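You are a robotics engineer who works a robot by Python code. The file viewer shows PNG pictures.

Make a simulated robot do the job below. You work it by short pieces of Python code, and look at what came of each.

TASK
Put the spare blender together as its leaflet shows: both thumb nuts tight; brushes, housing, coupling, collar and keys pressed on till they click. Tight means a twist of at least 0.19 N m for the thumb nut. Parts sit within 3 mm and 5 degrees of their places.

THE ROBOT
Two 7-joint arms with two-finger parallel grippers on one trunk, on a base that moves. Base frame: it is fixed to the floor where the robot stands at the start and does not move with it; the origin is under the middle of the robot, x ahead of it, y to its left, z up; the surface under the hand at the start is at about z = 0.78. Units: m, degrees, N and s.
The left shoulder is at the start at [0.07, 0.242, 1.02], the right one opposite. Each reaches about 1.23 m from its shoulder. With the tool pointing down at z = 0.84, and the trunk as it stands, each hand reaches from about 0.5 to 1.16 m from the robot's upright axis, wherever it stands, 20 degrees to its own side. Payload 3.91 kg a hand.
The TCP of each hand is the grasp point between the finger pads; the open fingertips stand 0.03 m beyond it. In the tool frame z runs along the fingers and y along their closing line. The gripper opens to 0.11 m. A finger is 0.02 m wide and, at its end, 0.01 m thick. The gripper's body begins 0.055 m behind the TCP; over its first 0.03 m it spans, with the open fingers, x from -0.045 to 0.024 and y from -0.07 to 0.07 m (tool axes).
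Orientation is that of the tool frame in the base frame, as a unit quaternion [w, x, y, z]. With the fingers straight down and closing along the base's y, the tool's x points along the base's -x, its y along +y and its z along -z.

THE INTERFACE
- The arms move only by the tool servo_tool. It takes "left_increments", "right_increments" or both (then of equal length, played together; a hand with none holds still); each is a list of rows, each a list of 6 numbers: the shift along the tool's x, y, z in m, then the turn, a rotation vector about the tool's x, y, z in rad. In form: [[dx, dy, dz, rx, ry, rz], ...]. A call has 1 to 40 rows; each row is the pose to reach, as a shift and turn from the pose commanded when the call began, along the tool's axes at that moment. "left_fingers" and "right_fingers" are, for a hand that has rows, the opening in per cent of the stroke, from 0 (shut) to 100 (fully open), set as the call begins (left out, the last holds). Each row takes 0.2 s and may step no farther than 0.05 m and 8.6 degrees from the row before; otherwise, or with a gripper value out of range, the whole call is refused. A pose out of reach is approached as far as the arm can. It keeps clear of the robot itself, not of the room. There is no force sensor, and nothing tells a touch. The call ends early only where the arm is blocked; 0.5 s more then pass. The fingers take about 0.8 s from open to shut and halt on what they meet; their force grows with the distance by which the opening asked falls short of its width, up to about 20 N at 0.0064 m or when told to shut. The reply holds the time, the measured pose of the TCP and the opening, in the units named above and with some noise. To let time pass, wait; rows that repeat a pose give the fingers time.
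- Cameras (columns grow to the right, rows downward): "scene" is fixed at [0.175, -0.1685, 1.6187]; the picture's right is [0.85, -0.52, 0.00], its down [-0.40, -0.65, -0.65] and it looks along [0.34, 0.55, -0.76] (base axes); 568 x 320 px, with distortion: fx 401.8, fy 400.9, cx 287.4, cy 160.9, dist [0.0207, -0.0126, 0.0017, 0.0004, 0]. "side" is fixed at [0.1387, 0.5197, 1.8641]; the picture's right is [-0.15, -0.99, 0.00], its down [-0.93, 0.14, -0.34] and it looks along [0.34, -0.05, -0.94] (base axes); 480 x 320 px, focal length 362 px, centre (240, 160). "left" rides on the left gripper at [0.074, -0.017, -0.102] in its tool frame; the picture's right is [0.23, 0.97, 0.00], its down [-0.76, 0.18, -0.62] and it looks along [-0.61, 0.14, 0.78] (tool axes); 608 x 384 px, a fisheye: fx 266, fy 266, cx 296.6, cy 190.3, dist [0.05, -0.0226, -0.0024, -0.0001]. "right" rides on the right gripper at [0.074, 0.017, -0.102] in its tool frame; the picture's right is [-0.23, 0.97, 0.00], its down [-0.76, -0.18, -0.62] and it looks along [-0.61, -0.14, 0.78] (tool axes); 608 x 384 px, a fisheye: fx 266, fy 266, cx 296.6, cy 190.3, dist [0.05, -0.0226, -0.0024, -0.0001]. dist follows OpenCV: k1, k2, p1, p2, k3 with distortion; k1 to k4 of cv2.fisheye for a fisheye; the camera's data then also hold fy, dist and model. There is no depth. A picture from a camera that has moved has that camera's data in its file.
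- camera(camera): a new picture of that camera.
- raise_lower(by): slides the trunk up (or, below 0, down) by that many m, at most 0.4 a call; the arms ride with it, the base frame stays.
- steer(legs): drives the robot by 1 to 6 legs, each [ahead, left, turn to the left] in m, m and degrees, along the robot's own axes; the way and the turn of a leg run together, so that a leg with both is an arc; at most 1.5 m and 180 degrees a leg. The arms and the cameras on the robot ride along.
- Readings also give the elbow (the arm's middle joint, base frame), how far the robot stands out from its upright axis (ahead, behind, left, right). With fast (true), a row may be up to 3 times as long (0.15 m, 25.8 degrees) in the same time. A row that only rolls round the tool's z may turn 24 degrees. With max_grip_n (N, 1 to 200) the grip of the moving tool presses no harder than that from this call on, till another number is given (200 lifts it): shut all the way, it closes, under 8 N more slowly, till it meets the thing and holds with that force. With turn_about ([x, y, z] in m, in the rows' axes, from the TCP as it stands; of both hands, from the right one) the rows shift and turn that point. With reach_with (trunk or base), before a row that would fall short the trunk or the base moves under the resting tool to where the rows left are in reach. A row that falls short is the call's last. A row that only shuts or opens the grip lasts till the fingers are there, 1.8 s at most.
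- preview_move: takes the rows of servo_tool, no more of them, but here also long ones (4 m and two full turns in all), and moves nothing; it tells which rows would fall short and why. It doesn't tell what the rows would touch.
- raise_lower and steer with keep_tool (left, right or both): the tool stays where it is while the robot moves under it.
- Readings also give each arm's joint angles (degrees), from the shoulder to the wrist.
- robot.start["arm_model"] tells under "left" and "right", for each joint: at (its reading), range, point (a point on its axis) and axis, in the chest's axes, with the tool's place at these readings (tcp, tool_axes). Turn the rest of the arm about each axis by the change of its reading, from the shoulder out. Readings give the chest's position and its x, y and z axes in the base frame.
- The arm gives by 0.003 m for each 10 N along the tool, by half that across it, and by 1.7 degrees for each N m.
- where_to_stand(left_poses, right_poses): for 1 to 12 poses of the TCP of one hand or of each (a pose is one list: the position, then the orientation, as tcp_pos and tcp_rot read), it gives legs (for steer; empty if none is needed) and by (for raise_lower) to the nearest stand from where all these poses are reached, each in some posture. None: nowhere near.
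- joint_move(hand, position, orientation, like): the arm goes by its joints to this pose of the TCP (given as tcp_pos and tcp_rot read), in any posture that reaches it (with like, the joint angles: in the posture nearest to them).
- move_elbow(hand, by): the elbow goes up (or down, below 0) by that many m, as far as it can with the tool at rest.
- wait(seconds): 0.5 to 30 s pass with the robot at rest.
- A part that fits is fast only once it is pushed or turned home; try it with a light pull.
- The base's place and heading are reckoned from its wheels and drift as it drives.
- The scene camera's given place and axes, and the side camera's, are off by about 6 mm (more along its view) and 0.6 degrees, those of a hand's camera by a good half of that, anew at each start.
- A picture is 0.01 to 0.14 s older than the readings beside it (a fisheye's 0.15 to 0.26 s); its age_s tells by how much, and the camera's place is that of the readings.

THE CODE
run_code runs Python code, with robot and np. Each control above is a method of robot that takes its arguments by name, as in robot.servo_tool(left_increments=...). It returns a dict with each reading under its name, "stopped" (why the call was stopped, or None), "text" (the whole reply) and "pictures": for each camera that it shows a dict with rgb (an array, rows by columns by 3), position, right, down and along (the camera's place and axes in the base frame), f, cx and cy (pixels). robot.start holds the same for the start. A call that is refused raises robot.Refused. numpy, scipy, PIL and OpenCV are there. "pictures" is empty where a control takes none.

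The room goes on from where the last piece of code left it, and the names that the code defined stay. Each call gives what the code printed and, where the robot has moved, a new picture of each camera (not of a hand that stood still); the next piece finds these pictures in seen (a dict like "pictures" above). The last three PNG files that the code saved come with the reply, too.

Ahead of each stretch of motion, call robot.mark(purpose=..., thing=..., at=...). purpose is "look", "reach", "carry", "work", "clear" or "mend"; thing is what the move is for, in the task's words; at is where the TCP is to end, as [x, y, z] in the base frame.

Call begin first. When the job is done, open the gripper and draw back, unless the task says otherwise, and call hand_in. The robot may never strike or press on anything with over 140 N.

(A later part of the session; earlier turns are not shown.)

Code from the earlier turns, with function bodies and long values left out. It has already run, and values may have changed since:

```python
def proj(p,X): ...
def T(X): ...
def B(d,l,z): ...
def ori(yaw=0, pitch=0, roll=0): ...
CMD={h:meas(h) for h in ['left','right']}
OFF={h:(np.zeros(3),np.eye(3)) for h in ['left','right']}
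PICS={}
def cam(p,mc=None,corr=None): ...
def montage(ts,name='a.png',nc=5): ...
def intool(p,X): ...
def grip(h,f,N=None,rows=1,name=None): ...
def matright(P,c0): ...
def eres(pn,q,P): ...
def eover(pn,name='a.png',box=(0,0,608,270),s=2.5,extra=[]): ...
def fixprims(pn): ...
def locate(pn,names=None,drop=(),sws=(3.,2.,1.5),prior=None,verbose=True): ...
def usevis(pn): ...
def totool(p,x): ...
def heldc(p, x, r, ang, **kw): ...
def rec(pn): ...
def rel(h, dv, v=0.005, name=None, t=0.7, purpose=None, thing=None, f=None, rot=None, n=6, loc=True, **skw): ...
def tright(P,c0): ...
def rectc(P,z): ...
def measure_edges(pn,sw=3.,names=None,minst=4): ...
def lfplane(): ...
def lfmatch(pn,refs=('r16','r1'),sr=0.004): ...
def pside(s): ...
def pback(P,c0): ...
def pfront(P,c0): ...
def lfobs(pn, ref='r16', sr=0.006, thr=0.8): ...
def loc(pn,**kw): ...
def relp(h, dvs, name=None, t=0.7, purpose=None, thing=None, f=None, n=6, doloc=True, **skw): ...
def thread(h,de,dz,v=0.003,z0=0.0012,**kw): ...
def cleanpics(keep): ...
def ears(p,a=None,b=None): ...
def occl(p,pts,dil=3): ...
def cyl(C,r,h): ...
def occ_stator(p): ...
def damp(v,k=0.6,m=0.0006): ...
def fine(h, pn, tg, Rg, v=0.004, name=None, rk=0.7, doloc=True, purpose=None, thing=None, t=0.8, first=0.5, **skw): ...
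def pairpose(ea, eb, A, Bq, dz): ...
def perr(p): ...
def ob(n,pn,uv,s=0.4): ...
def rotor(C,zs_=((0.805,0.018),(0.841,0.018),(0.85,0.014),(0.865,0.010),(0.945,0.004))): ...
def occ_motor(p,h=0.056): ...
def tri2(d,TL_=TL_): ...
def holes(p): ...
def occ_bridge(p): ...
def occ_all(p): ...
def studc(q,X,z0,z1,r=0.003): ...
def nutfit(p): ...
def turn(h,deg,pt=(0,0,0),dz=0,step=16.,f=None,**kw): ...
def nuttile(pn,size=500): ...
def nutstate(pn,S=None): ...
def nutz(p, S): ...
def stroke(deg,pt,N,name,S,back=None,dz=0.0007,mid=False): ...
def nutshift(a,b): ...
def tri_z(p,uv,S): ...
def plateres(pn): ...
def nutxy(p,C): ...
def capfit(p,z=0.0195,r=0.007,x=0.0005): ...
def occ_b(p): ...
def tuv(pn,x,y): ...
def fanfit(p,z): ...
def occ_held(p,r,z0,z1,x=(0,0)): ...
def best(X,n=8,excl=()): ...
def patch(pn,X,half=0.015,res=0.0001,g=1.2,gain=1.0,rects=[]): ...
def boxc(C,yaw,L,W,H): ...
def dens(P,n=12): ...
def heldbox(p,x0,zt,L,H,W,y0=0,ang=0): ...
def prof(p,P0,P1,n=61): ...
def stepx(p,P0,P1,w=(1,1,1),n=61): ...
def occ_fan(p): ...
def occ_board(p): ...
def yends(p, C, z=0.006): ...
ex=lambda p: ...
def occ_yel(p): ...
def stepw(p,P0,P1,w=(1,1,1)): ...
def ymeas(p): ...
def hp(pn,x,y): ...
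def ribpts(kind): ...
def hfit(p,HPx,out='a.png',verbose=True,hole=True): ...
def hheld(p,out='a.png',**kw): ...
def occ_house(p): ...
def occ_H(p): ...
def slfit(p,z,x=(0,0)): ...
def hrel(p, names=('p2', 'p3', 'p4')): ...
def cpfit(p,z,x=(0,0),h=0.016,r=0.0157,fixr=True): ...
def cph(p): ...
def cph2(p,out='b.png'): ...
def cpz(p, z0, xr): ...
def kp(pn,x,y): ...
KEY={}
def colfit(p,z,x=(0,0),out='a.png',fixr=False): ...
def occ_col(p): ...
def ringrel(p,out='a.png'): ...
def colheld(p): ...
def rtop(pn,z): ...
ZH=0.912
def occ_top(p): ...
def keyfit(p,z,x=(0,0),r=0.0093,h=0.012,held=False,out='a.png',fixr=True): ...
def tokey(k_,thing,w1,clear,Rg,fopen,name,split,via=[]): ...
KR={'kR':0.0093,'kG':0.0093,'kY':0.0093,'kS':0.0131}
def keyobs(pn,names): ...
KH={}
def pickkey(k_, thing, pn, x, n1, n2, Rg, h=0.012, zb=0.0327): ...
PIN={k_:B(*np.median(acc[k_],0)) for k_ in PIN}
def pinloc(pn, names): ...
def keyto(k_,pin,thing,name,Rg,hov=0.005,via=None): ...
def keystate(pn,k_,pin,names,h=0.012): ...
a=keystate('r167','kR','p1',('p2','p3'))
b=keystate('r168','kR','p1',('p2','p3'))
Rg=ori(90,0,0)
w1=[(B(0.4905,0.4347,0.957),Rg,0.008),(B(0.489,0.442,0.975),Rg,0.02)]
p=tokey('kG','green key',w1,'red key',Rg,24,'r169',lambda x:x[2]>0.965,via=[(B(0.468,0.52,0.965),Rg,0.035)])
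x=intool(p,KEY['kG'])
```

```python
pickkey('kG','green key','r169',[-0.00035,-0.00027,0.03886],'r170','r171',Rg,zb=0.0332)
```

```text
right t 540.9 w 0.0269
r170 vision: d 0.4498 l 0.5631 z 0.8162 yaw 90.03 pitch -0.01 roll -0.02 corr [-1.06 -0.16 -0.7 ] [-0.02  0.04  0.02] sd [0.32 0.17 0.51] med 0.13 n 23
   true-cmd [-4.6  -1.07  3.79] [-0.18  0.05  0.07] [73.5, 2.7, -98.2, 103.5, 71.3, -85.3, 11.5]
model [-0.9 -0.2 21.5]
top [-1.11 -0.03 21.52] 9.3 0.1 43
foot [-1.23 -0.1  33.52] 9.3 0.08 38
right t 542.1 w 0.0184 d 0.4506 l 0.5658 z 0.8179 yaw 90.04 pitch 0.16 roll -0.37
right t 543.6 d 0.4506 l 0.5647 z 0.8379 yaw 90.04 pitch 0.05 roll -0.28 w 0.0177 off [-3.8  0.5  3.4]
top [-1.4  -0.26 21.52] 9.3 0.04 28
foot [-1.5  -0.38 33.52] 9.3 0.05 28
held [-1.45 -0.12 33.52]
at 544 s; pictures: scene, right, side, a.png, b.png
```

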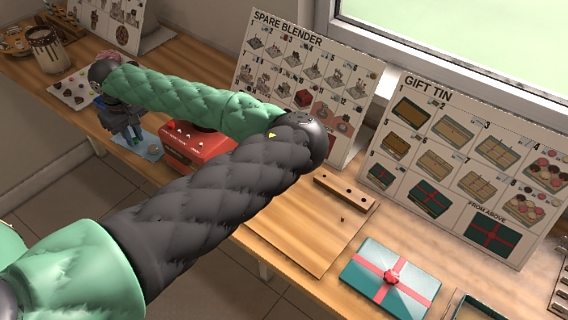

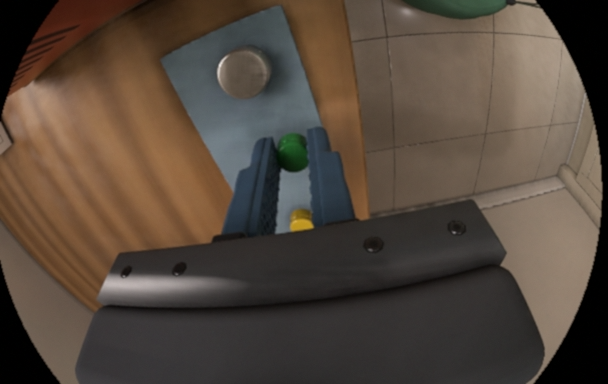

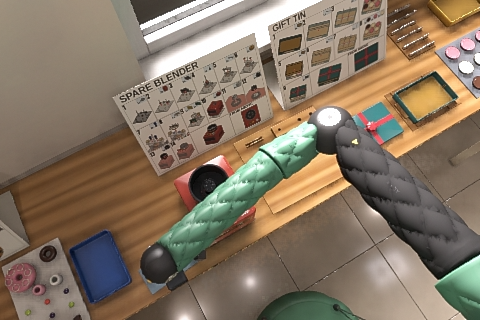

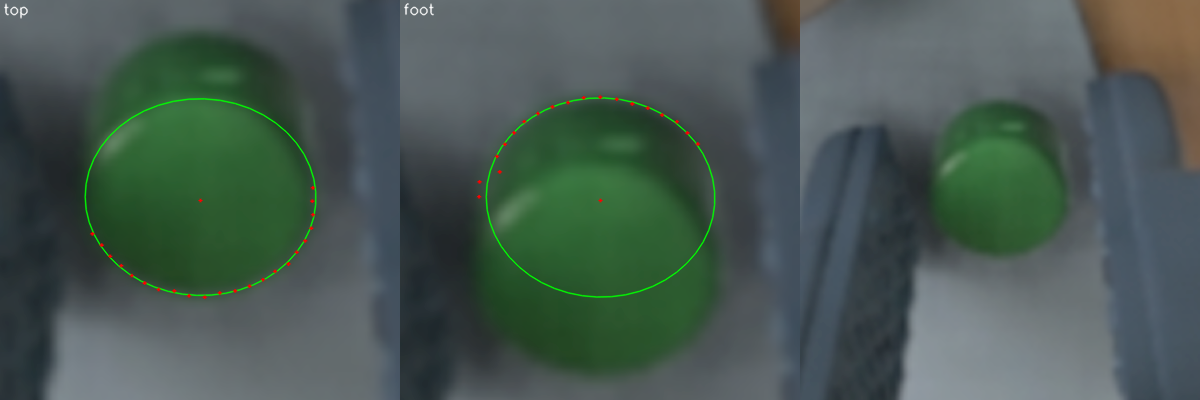

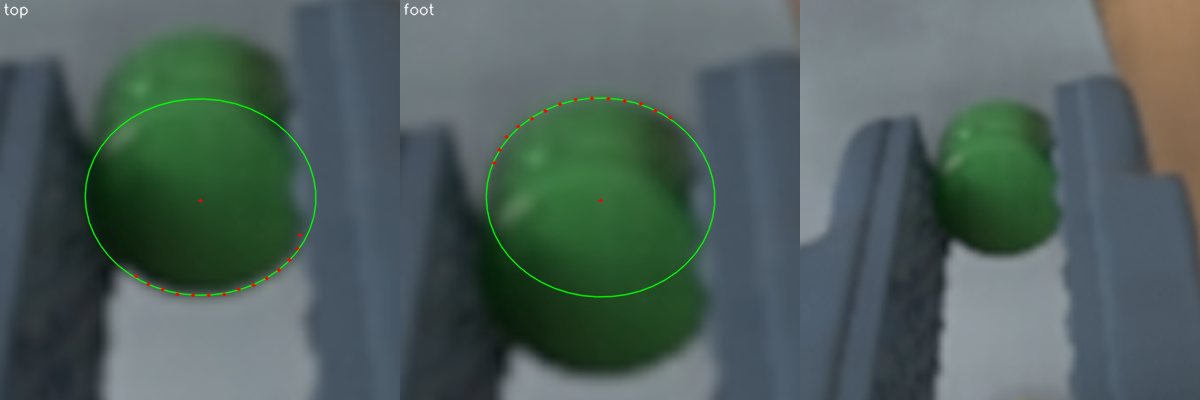

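```python
OFF['right']=(B(-0.0047,0.0002,0.0038),OFF['right'][1])
p=keyto('kG','p2','green key','r172',Rg,hov=0.005)
p['corr']=np.zeros(6); ts=pinloc('r172',('p3','p4')); print('pin in tool',np.round(intool(p,PIN['p2'])*1e3,2),'key',np.round(KH['kG']*1e3,2))
F2,F3=keyfit(p,KH['kG'][2]-0.012,KH['kG'][:2],KR['kG'],held=True,out='b.png'); montage(ts,'a.png')
```

```text
every row is in reach
right t 547.4 d 0.4918 l 0.4046 z 0.9577 yaw 90.05 pitch 0.14 roll -0.28 w 0.0177 | err mm [1.17 1.81 0.52] deg [ 0.14 -0.28  0.05] off [-3.5  2.   4.3] q [ 81  21 -90 118  81 -91   6]
r172 vision: d 0.4917 l 0.4041 z 0.9574 yaw 89.97 pitch 0.13 roll -0.23 corr [-0.09 -0.56 -0.32] [-0.01  0.05 -0.08] sd [0.55 0.5  0.49] med 0.38 n 4
   true-cmd [-3.62  1.45  4.  ] [-0.03 -0.16 -0.04] [81.2, 20.7, -89.5, 118.2, 80.8, -91.4, 6.1]
p3 [1.94 2.12] 3.87 0.05
p4 [2.33 1.71] 3.69 0.08
pins: d 0.4899 l 0.4029 z 0.9568 yaw 89.93 pitch 0.14 roll -0.28 shift [-1.89 -1.75 -0.92] true-cmd [-5.42  0.25  3.4 ]
pin in tool [-1.3  -1.15 38.14] key [-1.45 -0.12 33.52]
top [-1.77  0.19 21.52] 9.3 0.22 28
foot [-1.17 -0.44 33.52] 9.3 0.12 28
at 547 s; pictures: scene, right, side, b.png, a.png
```

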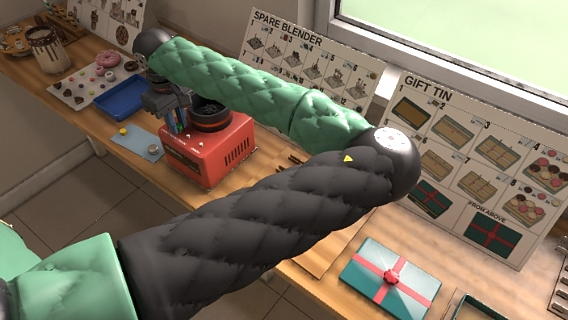

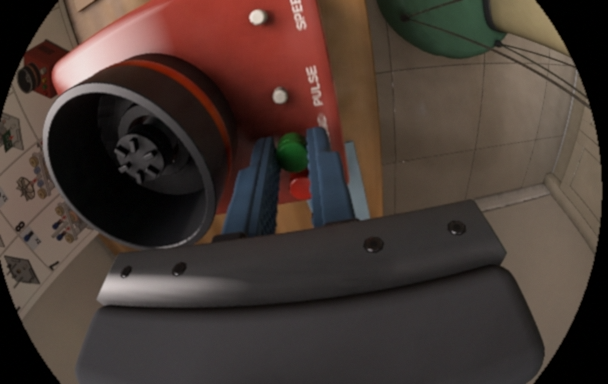

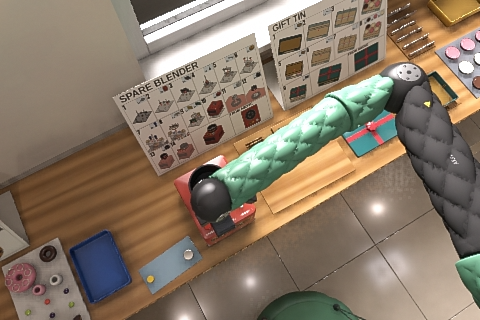

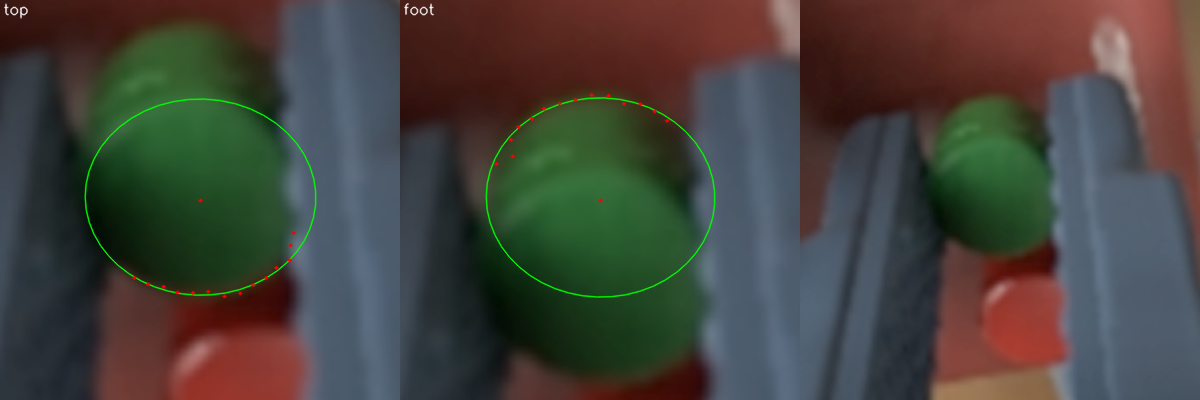

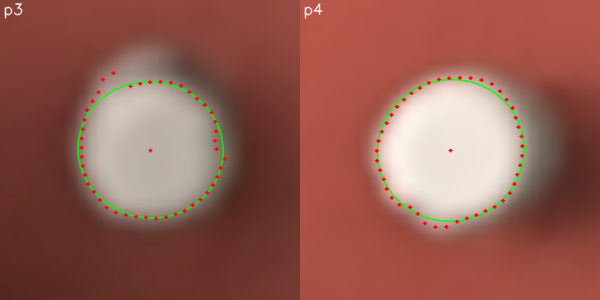

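```python
p=relp('right',[(0.0006,0,-0.001),(0.0006,0,-0.003),(0.0006,0,-0.0055),(0.0006,0,-0.0075)],name='r173',doloc=False,purpose='carry',thing='green key',t=0.6)
a=keystate('r173','kG','p2',('p3','p4')); montage([a],'a.png')
```

```text
right t 549.1 d 0.4923 l 0.4037 z 0.9477 yaw 90.05 pitch 0.11 roll -0.24 w 0.0177 off [-3.7  1.1  1.9]
p3 [ 1.31 -0.57] 3.84 0.09
p4 [ 1.59 -0.21] 3.62 0.12
pins: d 0.4908 l 0.4040 z 0.9484 yaw 89.95 pitch 0.11 roll -0.24 shift [-1.48  0.26  0.72] true-cmd [-5.14  1.36  2.58]
pin in tool [-0.24 -0.33 29.81] housing top 36.44 key top [-1.89  0.17 21.52] 28
at 549 s; pictures: scene, right, side, a.png
```

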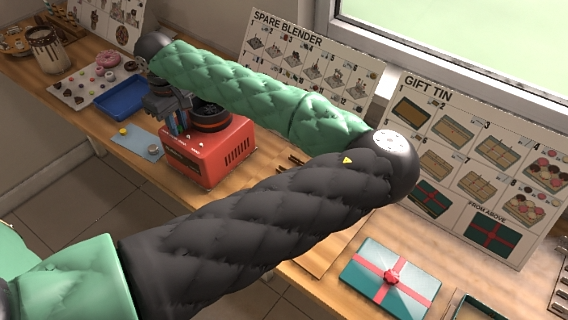

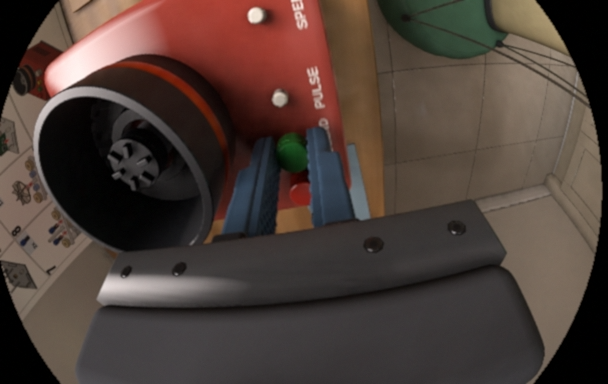

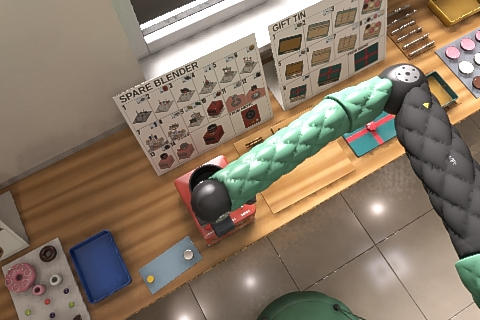

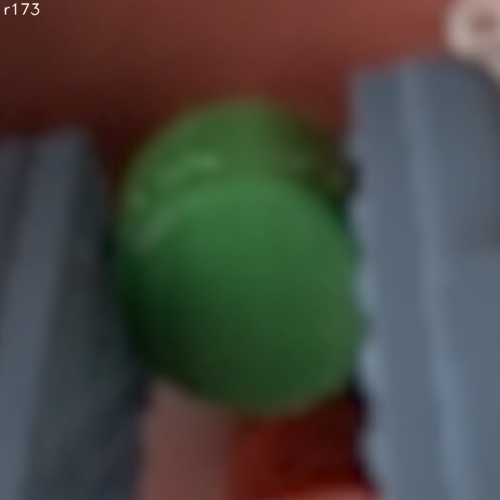

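```python
p=relp('right',[(0,-0.0003,-0.002),(0,-0.0003,-0.0045),(0,-0.0003,-0.007),(0,-0.0003,-0.0095)],name='r174',doloc=False,purpose='work',thing='green key',t=0.6)
b=keystate('r174','kG','p2',('p3','p4')); montage([a,b],'a.png')
```

```text
right t 550.7 d 0.4914 l 0.4028 z 0.9420 yaw 90.11 pitch 0.29 roll -0.26 w 0.0177 off [-4.5  0.5  5.6]
p3 [ 0.59 -1.61] 3.74 0.11
p4 [ 0.98 -0.98] 3.63 0.08
pins: d 0.4905 l 0.4038 z 0.9433 yaw 89.97 pitch 0.29 roll -0.26 shift [-0.88  1.06  1.3 ] true-cmd [-5.4   1.51  6.9 ]
pin in tool [-0.31 -0.61 24.63] housing top 31.26 key top [-1.62 -0.06 21.52] 28
at 551 s; pictures: scene, right, side, a.png
```

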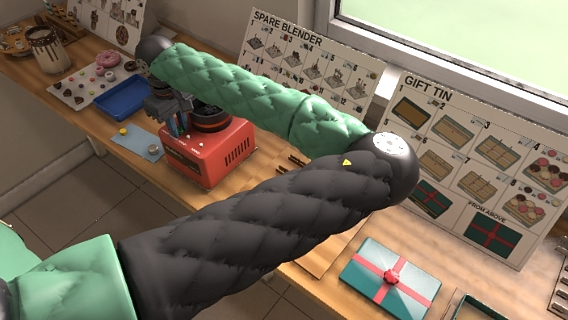

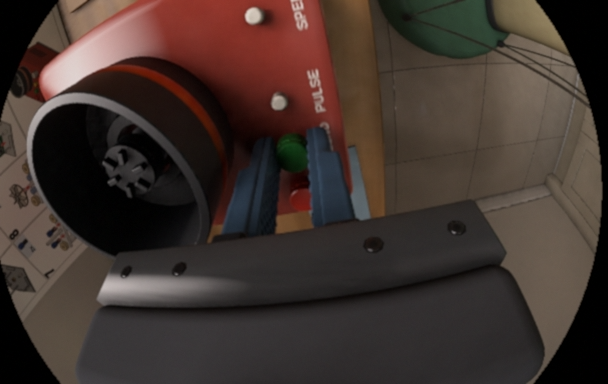

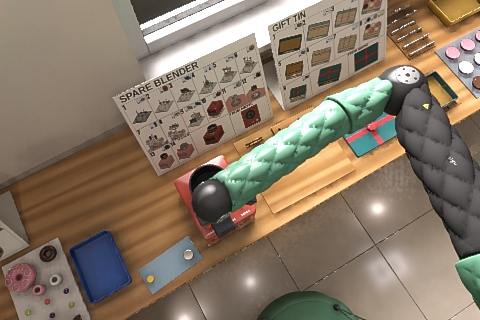

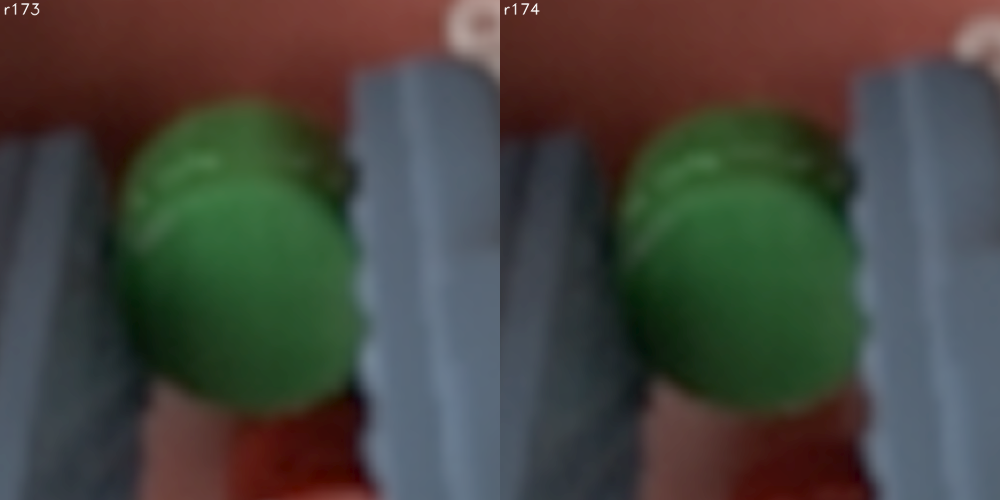

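```python
KH['kG']=np.array([-0.0003,-0.00012,0.0314])
p=relp('right',[(0,0,-0.001),(0,0,-0.002)],name='r175',doloc=False,purpose='work',thing='green key',t=0.5)
a=keystate('r175','kG','p2',('p3','p4'))
t_,R_=cam(p)['tool2']; ex=T(t_-CMD['right'][0])[2]-0.0034; print('excess',ex)
if 0.004<ex<0.008:
    p=relp('right',[(0,0,ex*0.55),(0,0,ex)],name='r176',doloc=False,t=0.5)
    b=keystate('r176','kG','p2',('p3','p4'))
montage([a,b],'a.png')
```

```text
right t 551.7 d 0.4915 l 0.4028 z 0.9420 yaw 90.14 pitch 0.31 roll -0.19 w 0.0177 off [-4.5  0.5  7.6]
p3 [ 0.7  -1.59] 3.73 0.11
p4 [ 1.02 -1.  ] 3.61 0.07
pins: d 0.4905 l 0.4039 z 0.9432 yaw 90.02 pitch 0.31 roll -0.19 shift [-0.96  1.07  1.23] true-cmd [-5.43  1.58  8.84]
pin in tool [-0.24 -0.67 24.57] housing top 31.19 key top [-0.06  0.31 19.4 ] 28
excess 0.005437099624040667
right t 552.9 d 0.4919 l 0.4027 z 0.9437 yaw 89.98 pitch 0.15 roll -0.19 w 0.0177 off [-4.1  0.4  3.9]
p3 [ 1.21 -1.17] 3.77 0.09
p4 [ 1.51 -1.21] 3.68 0.09
pins: d 0.4906 l 0.4039 z 0.9436 yaw 89.87 pitch 0.15 roll -0.19 shift [-1.25  1.2  -0.1 ] true-cmd [-5.32  1.63  3.77]
pin in tool [-0.26 -0.56 24.93] housing top 31.56 key top [-0.19  0.46 19.4 ] 28
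at 553 s; pictures: scene, side, a.png
```

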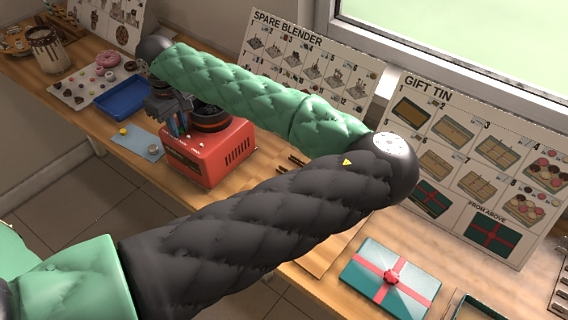

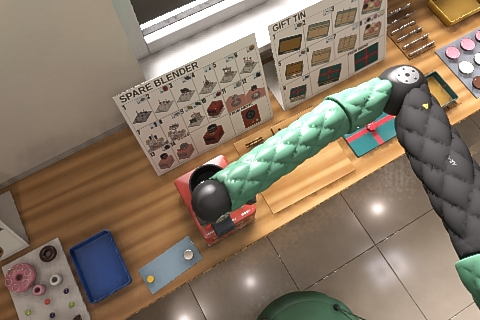

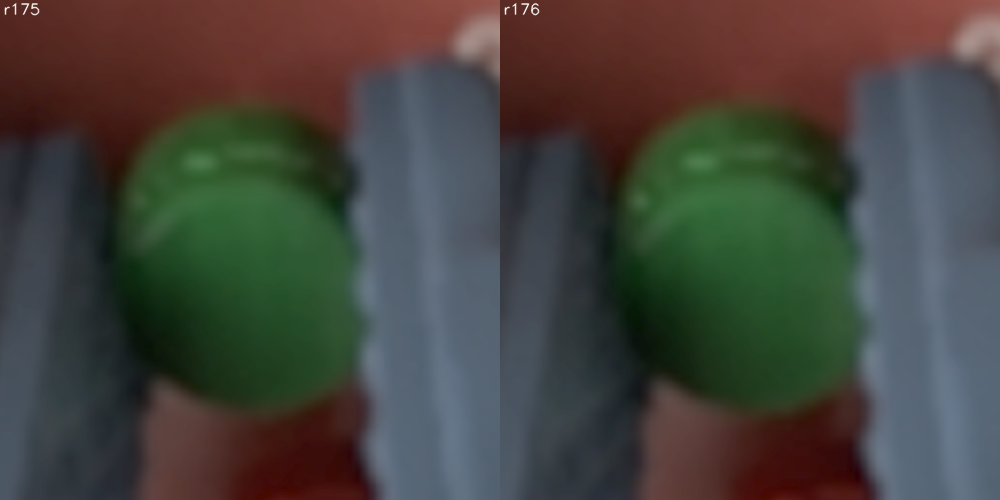

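```python
p=relp('right',[(0,0,z) for z in (0.0001,0.0005,0.002,0.0035,0.0045)],name='r177',doloc=False,purpose='work',thing='green key',f=0,max_grip_n=1.8,t=0.5)
a=keystate('r177','kG','p2',('p3','p4'))
montage([b,a],'a.png')
```

```text
right t 555.2 d 0.4920 l 0.4011 z 0.9471 yaw 90.12 pitch 0.07 roll -0.21 w 0.0186 off [-3.9 -1.2  2.8]
p3 [ 1.44 -2.19] 3.79 0.1
p4 [ 2.36 -2.5 ] 3.68 0.08
pins: d 0.4905 l 0.4036 z 0.9464 yaw 89.80 pitch 0.07 roll -0.21 shift [-1.54  2.46 -0.71] true-cmd [-5.46  1.29  2.06]
pin in tool [-0.63 -0.68 27.73] housing top 34.35 key top [ 0.9   0.84 19.4 ] 28
at 555 s; pictures: scene, right, side, a.png
```

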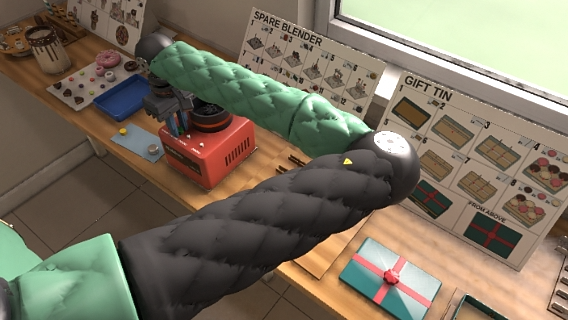

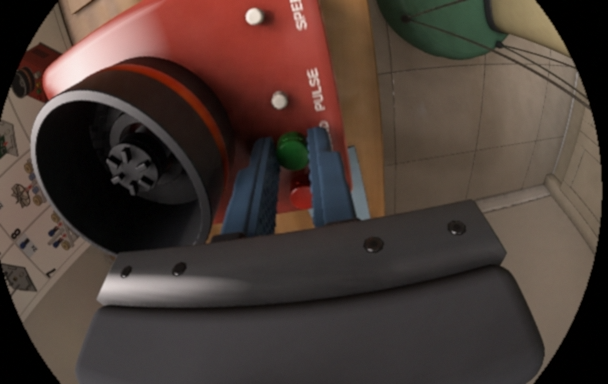

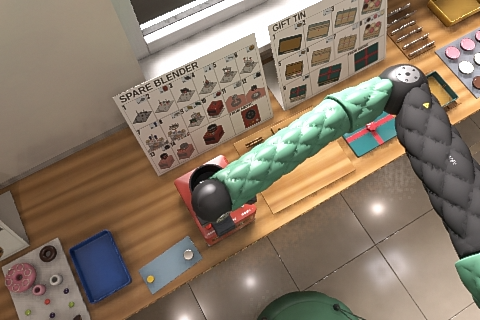

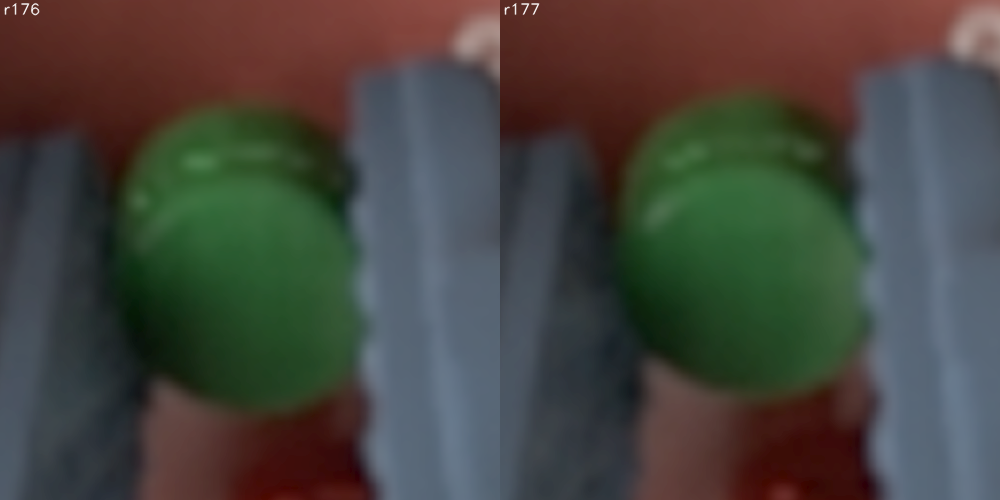

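```python
import cv2
def keyshift(n0,n1,k_,pin,h=0.012):
    p0,p1=PICS[n0],PICS[n1]; q0,q1=cam(p0),cam(p1)
    X=np.r_[PIN[pin][:2],ZH+h]
    u0,u1=proj(q0,X),proj(q1,X); print('expected px shift if it stayed',np.round(u1-u0,2))
    g0=np.asarray(p0['rgb'],np.float32); g1=np.asarray(p1['rgb'],np.float32)
    yy,xx=np.mgrid[-22:18,-9:10].astype(np.float32)
    def pat(g,u): return cv2.remap(g,xx+np.float32(u[0]),yy+np.float32(u[1]),cv2.INTER_CUBIC)
    def ch(a): return a/(a.sum(2,keepdims=True)+10)
    A=ch(pat(g0,u0)); best=[]
    for dy in np.arange(-5,3,0.1):
        for dx in np.arange(-1.5,1.6,0.25):
            best.append((((ch(pat(g1,u0+[dx,dy]))-A)**2).mean(),dx,dy))
    print('seen',np.round(min(best),5))
keyshift('r167','r168','kR','p1'); keyshift('r176','r177','kG','p2')
```

```text
expected px shift if it stayed [-0.51 -3.23]
seen [ 1.4e-04  0.0e+00 -2.9e+00]
expected px shift if it stayed [ 0.01 -2.1 ]
seen [ 2.2e-04 -2.5e-01 -1.8e+00]
at 555 s; pictures: none, as the robot has not moved
```

```python
robot.mark(purpose='clear',thing='green key',at=[round(float(x),4) for x in B(0.488,0.412,0.975)])
grip('right',22,200)
OFF['right']=(B(-0.0047,0.0002,0.0036),OFF['right'][1])
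w1=[(B(0.4908,0.4030,0.958),Rg,0.008),(B(0.488,0.411,0.976),Rg,0.02)]
p=tokey('kY','yellow key',w1,'green key',Rg,22,'r178',lambda x:x[2]>0.965,via=[(B(0.474,0.50,0.978),Rg,0.04),(B(0.464,0.60,0.94),Rg,0.04)])
x=intool(p,KEY['kY']); print(np.round(x*1e3,1)); F2,F3=keyfit(p,x[2],x[:2],KR['kY'])
```

```text
right t 556.7 w 0.0244 d 0.4915 l 0.4013 z 0.9475 yaw 90.13 pitch 0.02 roll -0.14
15 3 every row is in reach
r178 vision: d 0.4621 l 0.6404 z 0.8343 yaw 89.95 pitch 0.03 roll 0.17 corr [-1.45 -0.15 -0.66] [-0.01  0.05  0.  ] sd [0.37 0.55 0.55] med 0.11 n 13
   true-cmd [-4.65 -0.12  4.16] [ 0.02 -0.04 -0.01] [74.8, -5.0, -97.1, 94.7, 74.0, -85.4, 10.1]
[-0.3 -0.1 39.6]
top [-2.55 -0.14 39.56] 9.3 0.12 43
foot [-2.59 -0.28 51.56] 9.3 0.07 38
at 561 s; pictures: scene, right, side, a.png
```

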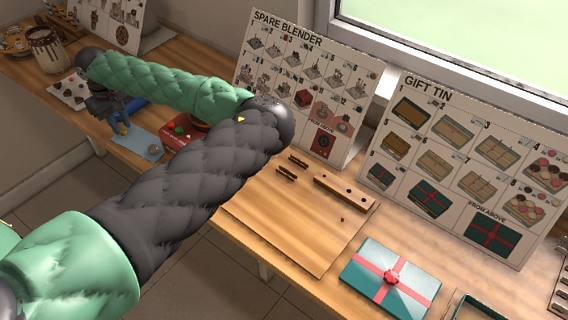

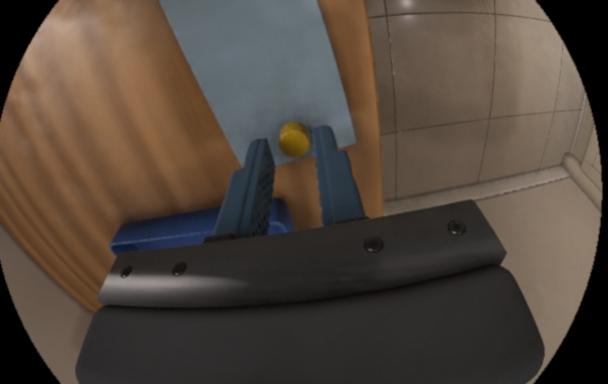

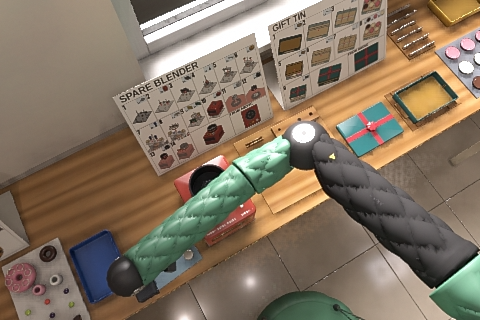

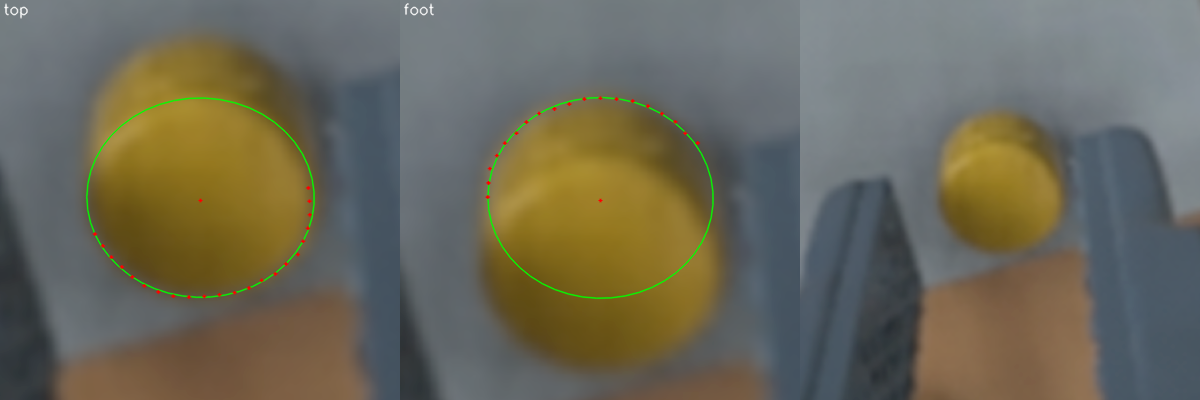

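```python
pickkey('kY','yellow key','r178',[-0.0018,-0.0002,0.03956],'r179','r180',Rg,zb=0.0334)
```

```text
right t 563.0 w 0.0244
r179 vision: d 0.4635 l 0.6421 z 0.8159 yaw 90.10 pitch -0.01 roll 0.06 corr [0. 0. 0.] [0. 0. 0.] sd [0.6 0.6 0.6] med -1.00 n 0
   true-cmd [-3.27  0.33  3.92] [-0.   -0.03  0.1 ] [73.8, -5.3, -97.9, 93.4, 73.0, -84.6, 9.5]
model [-0.2  1.3 21.2]
top [-0.12  0.99 21.16] 9.3 0.07 43
foot [ 0.13  1.09 33.16] 9.3 0.09 37
right t 564.4 w 0.0183 d 0.4631 l 0.6436 z 0.8168 yaw 89.95 pitch 0.11 roll 0.01
right t 565.9 d 0.4658 l 0.6433 z 0.8376 yaw 90.04 pitch 0.02 roll 0.09 w 0.0181 off [-1.   1.5  3.7]
top [-0.14 -0.05 21.16] 9.3 0.07 28
foot [ 0.1  -0.23 33.16] 9.3 0.06 28
held [-2.000e-02 -1.200e-01  3.316e+01]
at 566 s; pictures: scene, right, side, a.png, b.png
```

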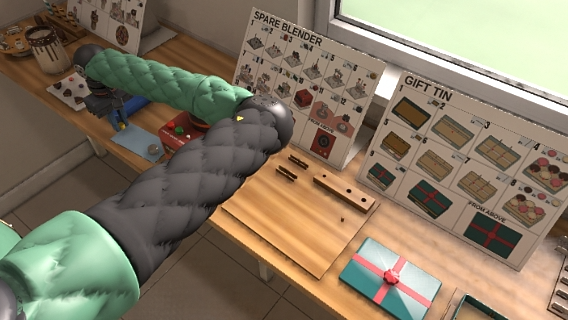

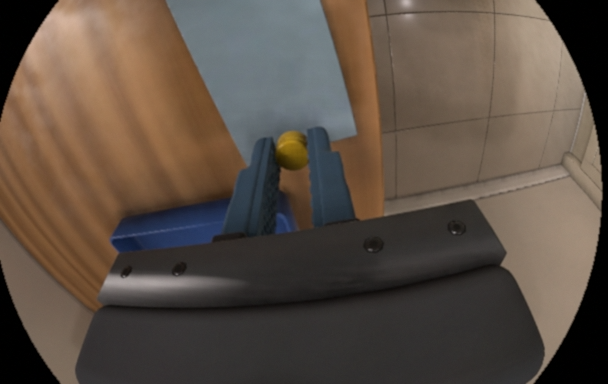

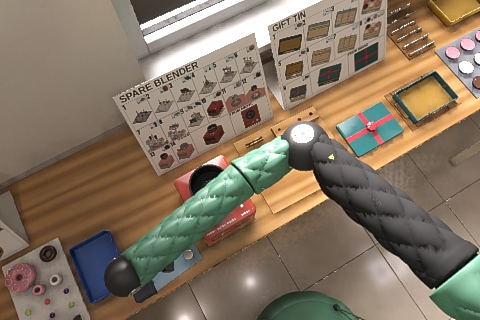

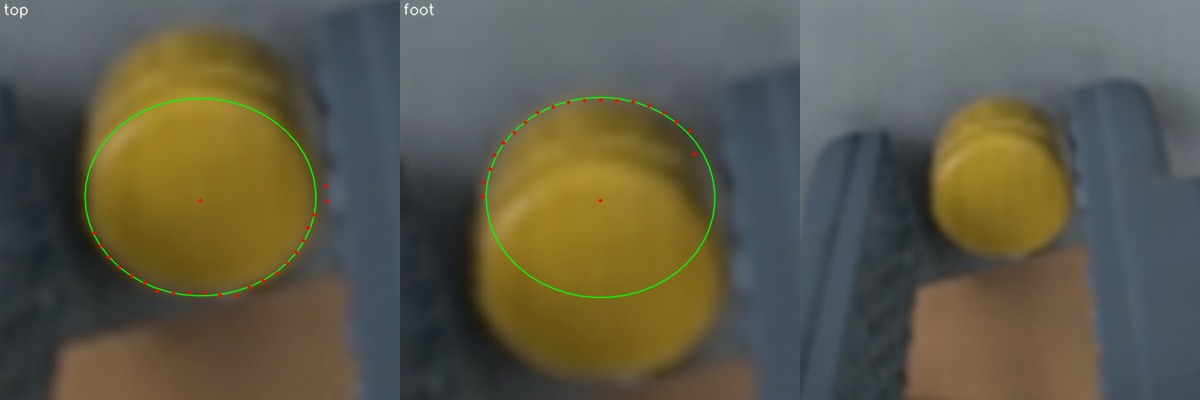

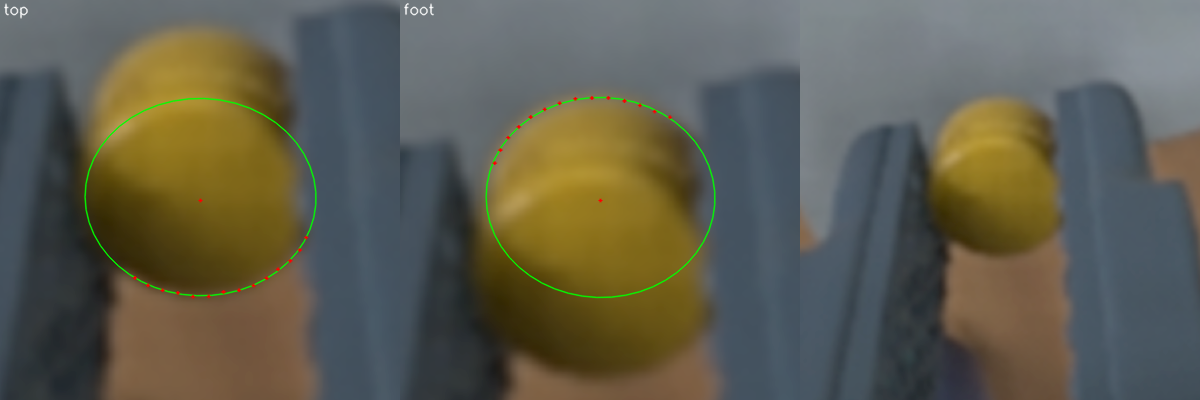

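```python
KH['kY']=np.array([0.0007,-0.00012,0.0320])
OFF['right']=(B(-0.0049,0.0003,0.0036),OFF['right'][1])
c=T(PIN['p3']-Rg@KH['kY']); zt=c[2]+0.005+0.016
via=[(B(0.466,0.625,0.90),Rg,0.035),(B(0.474,0.54,zt),Rg,0.04),(B(0.484,0.44,zt+0.002),Rg,0.035)]
p=keyto('kY','p3','yellow key','r181',Rg,hov=0.005,via=via)
p['corr']=np.zeros(6); ts=pinloc('r181',('p4',)); print('pin in tool',np.round(intool(p,PIN['p3'])*1e3,2),'key',np.round(KH['kY']*1e3,2))
F2,F3=keyfit(p,KH['kY'][2]-0.012,KH['kY'][:2],KR['kY'],held=True,out='b.png'); montage(ts,'a.png')
```

```text
every row is in reach
right t 569.9 d 0.4909 l 0.3755 z 0.9554 yaw 90.04 pitch -0.02 roll 0.09 w 0.0181 | err mm [ 0.16  0.63 -0.2 ] deg [-0.02  0.09  0.04] off [-4.7  0.9  3.4] q [ 81  24 -89 120  81 -91   5]
r181 vision: d 0.4909 l 0.3750 z 0.9553 yaw 89.98 pitch -0.04 roll 0.10 corr [ 0.02 -0.46 -0.05] [-0.03  0.01 -0.06] sd [0.39 0.45 0.44] med 0.03 n 20
   true-cmd [-4.72  0.47  3.35] [-0.06 -0.11  0.02] [81.2, 23.8, -89.4, 120.0, 81.3, -91.3, 4.9]
p4 [ 0.81 -0.14] 3.79 0.11
pins: d 0.4901 l 0.3756 z 0.9553 yaw 90.03 pitch -0.02 roll 0.09 shift [-0.8   0.14 -0.02] true-cmd [-5.54  1.08  3.38]
pin in tool [ 1.47 -1.32 36.78] key [ 0.7  -0.12 32.  ]
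top [ 0.4   0.19 20.  ] 9.3 0.16 28
foot [ 0.84  0.05 32.  ] 9.3 0.09 26
at 570 s; pictures: scene, right, side, b.png, a.png
```

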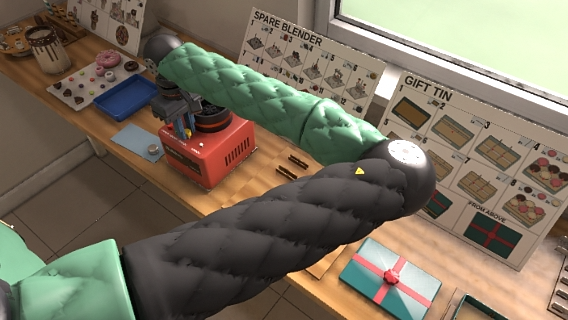

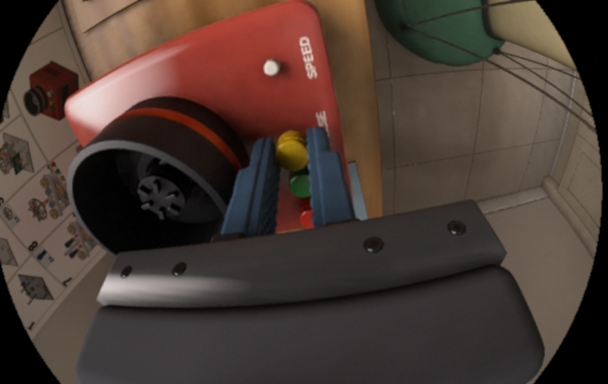

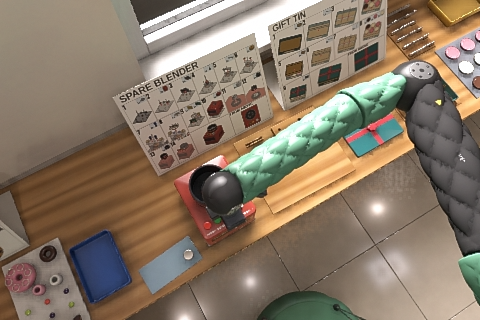

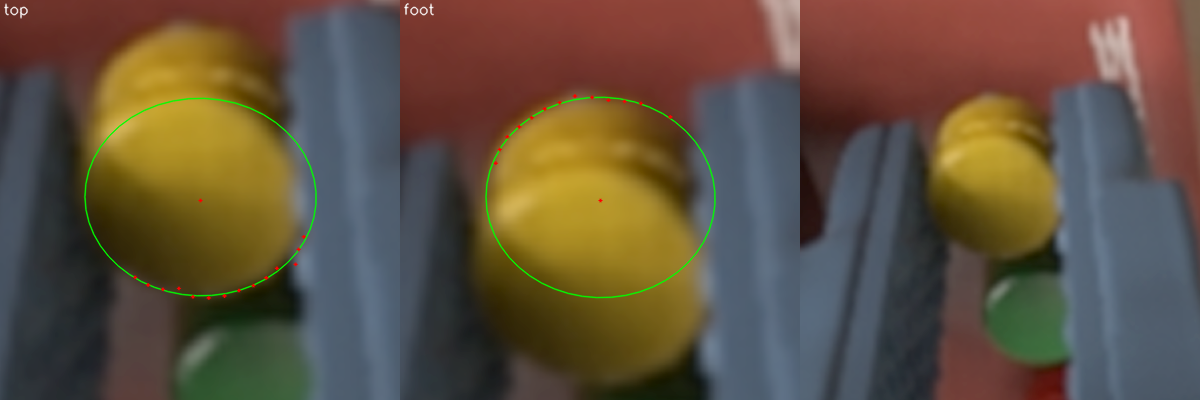

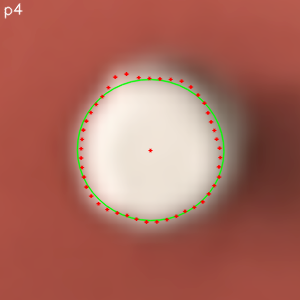

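```python
p=relp('right',[(0.0005,-0.0002,-0.001),(0.0005,-0.0002,-0.003),(0.0005,-0.0002,-0.0055),(0.0005,-0.0002,-0.008)],name='r182',doloc=False,purpose='carry',thing='yellow key',t=0.6)
occ_top(p); loc('r182'); print(np.round(intool(p,PIN['p3'])*1e3,2))
a=keystate('r182','kY','p3',('p4',)); montage([a],'a.png')
```

```text
right t 571.6 d 0.4917 l 0.3754 z 0.9464 yaw 90.00 pitch 0.12 roll 0.07 w 0.0181 off [-4.4  1.   2.5]
r182 vision: d 0.4917 l 0.3746 z 0.9465 yaw 89.91 pitch 0.08 roll 0.07 corr [ 0.02 -0.72  0.04] [-0.04 -0.   -0.09] sd [0.4  0.45 0.44] med 0.06 n 18
   true-cmd [-4.42  0.27  2.52] [ 0.06 -0.15 -0.05] [80.7, 23.9, -89.9, 119.9, 80.4, -90.9, 4.7]
[ 0.5   0.32 27.92]
p4 [1.31 0.53] 3.81 0.08
pins: d 0.4904 l 0.3748 z 0.9464 yaw 90.00 pitch 0.12 roll 0.07 shift [-1.29 -0.51 -0.08] true-cmd [-5.73  0.48  2.41]
pin in tool [ 0.73 -0.99 27.8 ] housing top 34.35 key top [ 0.23  0.21 20.  ] 28
at 572 s; pictures: scene, right, side, a.png
```

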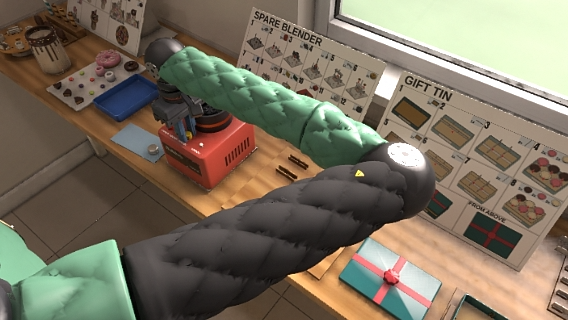

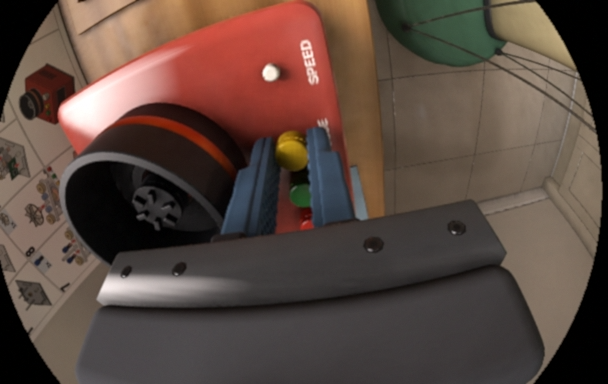

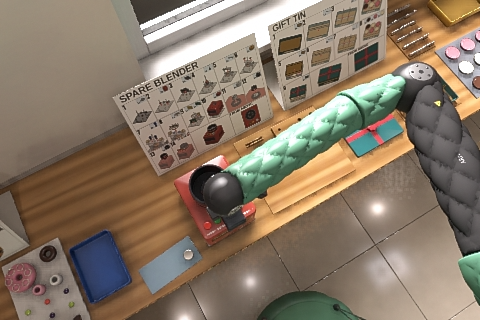

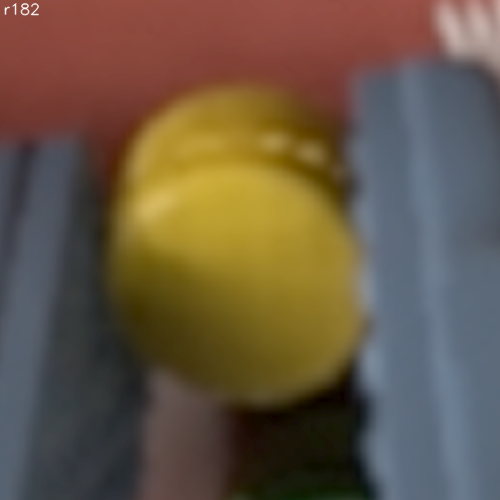

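```python
p=relp('right',[(0,0,-0.002),(0,0,-0.0045),(0,0,-0.007),(0,0,-0.0095)],name='r183',doloc=False,purpose='work',thing='yellow key',t=0.6)
occ_top(p); loc('r183'); print(np.round(intool(p,PIN['p3'])*1e3,2))
b=keystate('r183','kY','p3',('p4',)); montage([a,b],'a.png')
```

```text
right t 573.2 d 0.4921 l 0.3750 z 0.9434 yaw 90.01 pitch 0.08 roll -0.19 w 0.0180 off [-4.1  0.6  8.9]
r183 vision: d 0.4917 l 0.3746 z 0.9429 yaw 89.95 pitch 0.07 roll -0.10 corr [-0.36 -0.36 -0.48] [-0.    0.08 -0.06] sd [0.41 0.44 0.45] med 0.05 n 16
   true-cmd [-4.47  0.27  8.43] [ 0.06 -0.32 -0.01] [80.4, 23.9, -90.0, 119.8, 80.0, -90.7, 4.6]
[ 0.5   0.36 24.33]
p4 [ 1.72 -0.05] 3.76 0.08
pins: d 0.4904 l 0.3751 z 0.9433 yaw 90.00 pitch 0.08 roll -0.19 shift [-1.69  0.06 -0.06] true-cmd [-5.8   0.7   8.84]
pin in tool [ 0.93 -0.94 24.75] housing top 31.29 key top [ 0.11  0.21 20.  ] 28
at 573 s; pictures: scene, right, side, a.png
```

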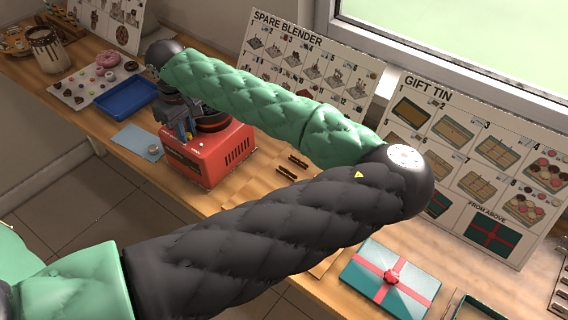

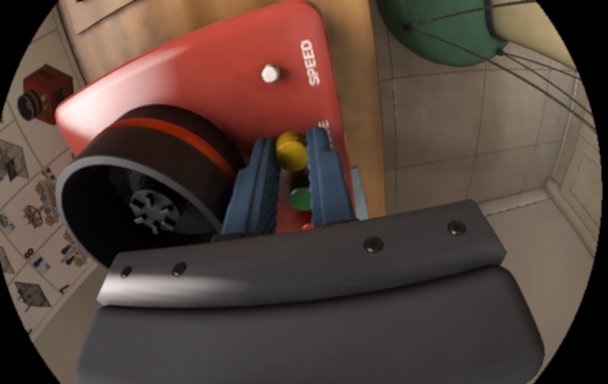

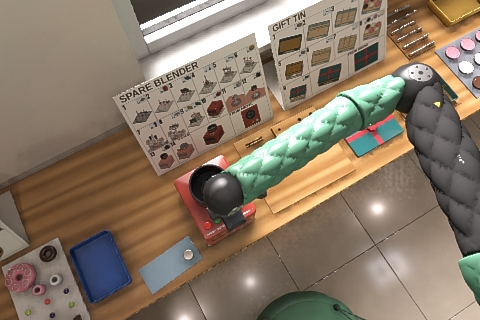

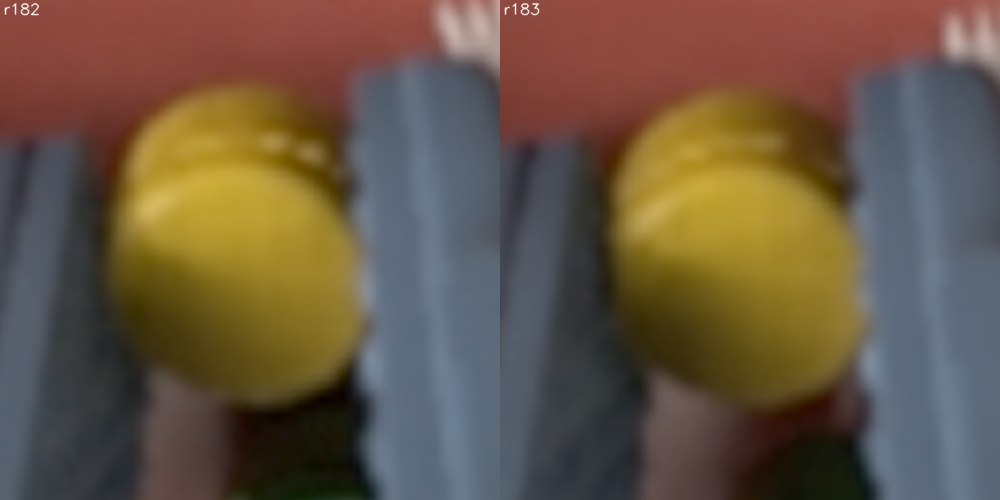

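```python
p=relp('right',[(0,0,0.003),(0,0,0.0053)],name='r184',doloc=False,purpose='work',thing='yellow key',t=0.5)
a=keystate('r184','kY','p3',('p4',))
t_,R_=cam(p)['tool2']; ex=T(t_-CMD['right'][0])[2]
if 0.0022<ex<0.005:
    p=relp('right',[(0,0,z) for z in (0.0001,0.0005,0.002,0.0035,0.0045)],name='r185',doloc=False,f=0,max_grip_n=1.8,t=0.5)
    b=keystate('r185','kY','p3',('p4',)); keyshift('r184','r185','kY','p3')
montage([a,b],'a.png')
```

```text
right t 574.3 d 0.4919 l 0.3749 z 0.9435 yaw 89.98 pitch 0.07 roll -0.03 w 0.0180 off [-4.3  0.5  3.8]
p4 [ 1.48 -0.19] 3.77 0.09
pins: d 0.4904 l 0.3751 z 0.9435 yaw 89.97 pitch 0.07 roll -0.03 shift [-1.45  0.2  -0.05] true-cmd [-5.73  0.68  3.71]
pin in tool [ 0.91 -0.94 24.91] housing top 31.46 key top [ 0.03  0.22 20.  ] 28
right t 576.2 d 0.4920 l 0.3728 z 0.9472 yaw 89.96 pitch 0.02 roll 0.25 w 0.0186 off [-4.1 -1.6  2.9]
p4 [ 0.58 -1.79] 3.8 0.12
pins: d 0.4915 l 0.3746 z 0.9472 yaw 89.95 pitch 0.02 roll 0.25 shift [-0.59  1.77  0.07] true-cmd [-4.7   0.19  2.98]
pin in tool [ 0.4  -0.04 28.68] housing top 35.23 key top [ 0.04  0.33 20.  ] 28
expected px shift if it stayed [ 2.   -3.14]
seen [ 2.9e-04 -7.5e-01 -3.0e-01]
at 576 s; pictures: scene, right, side, a.png
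```

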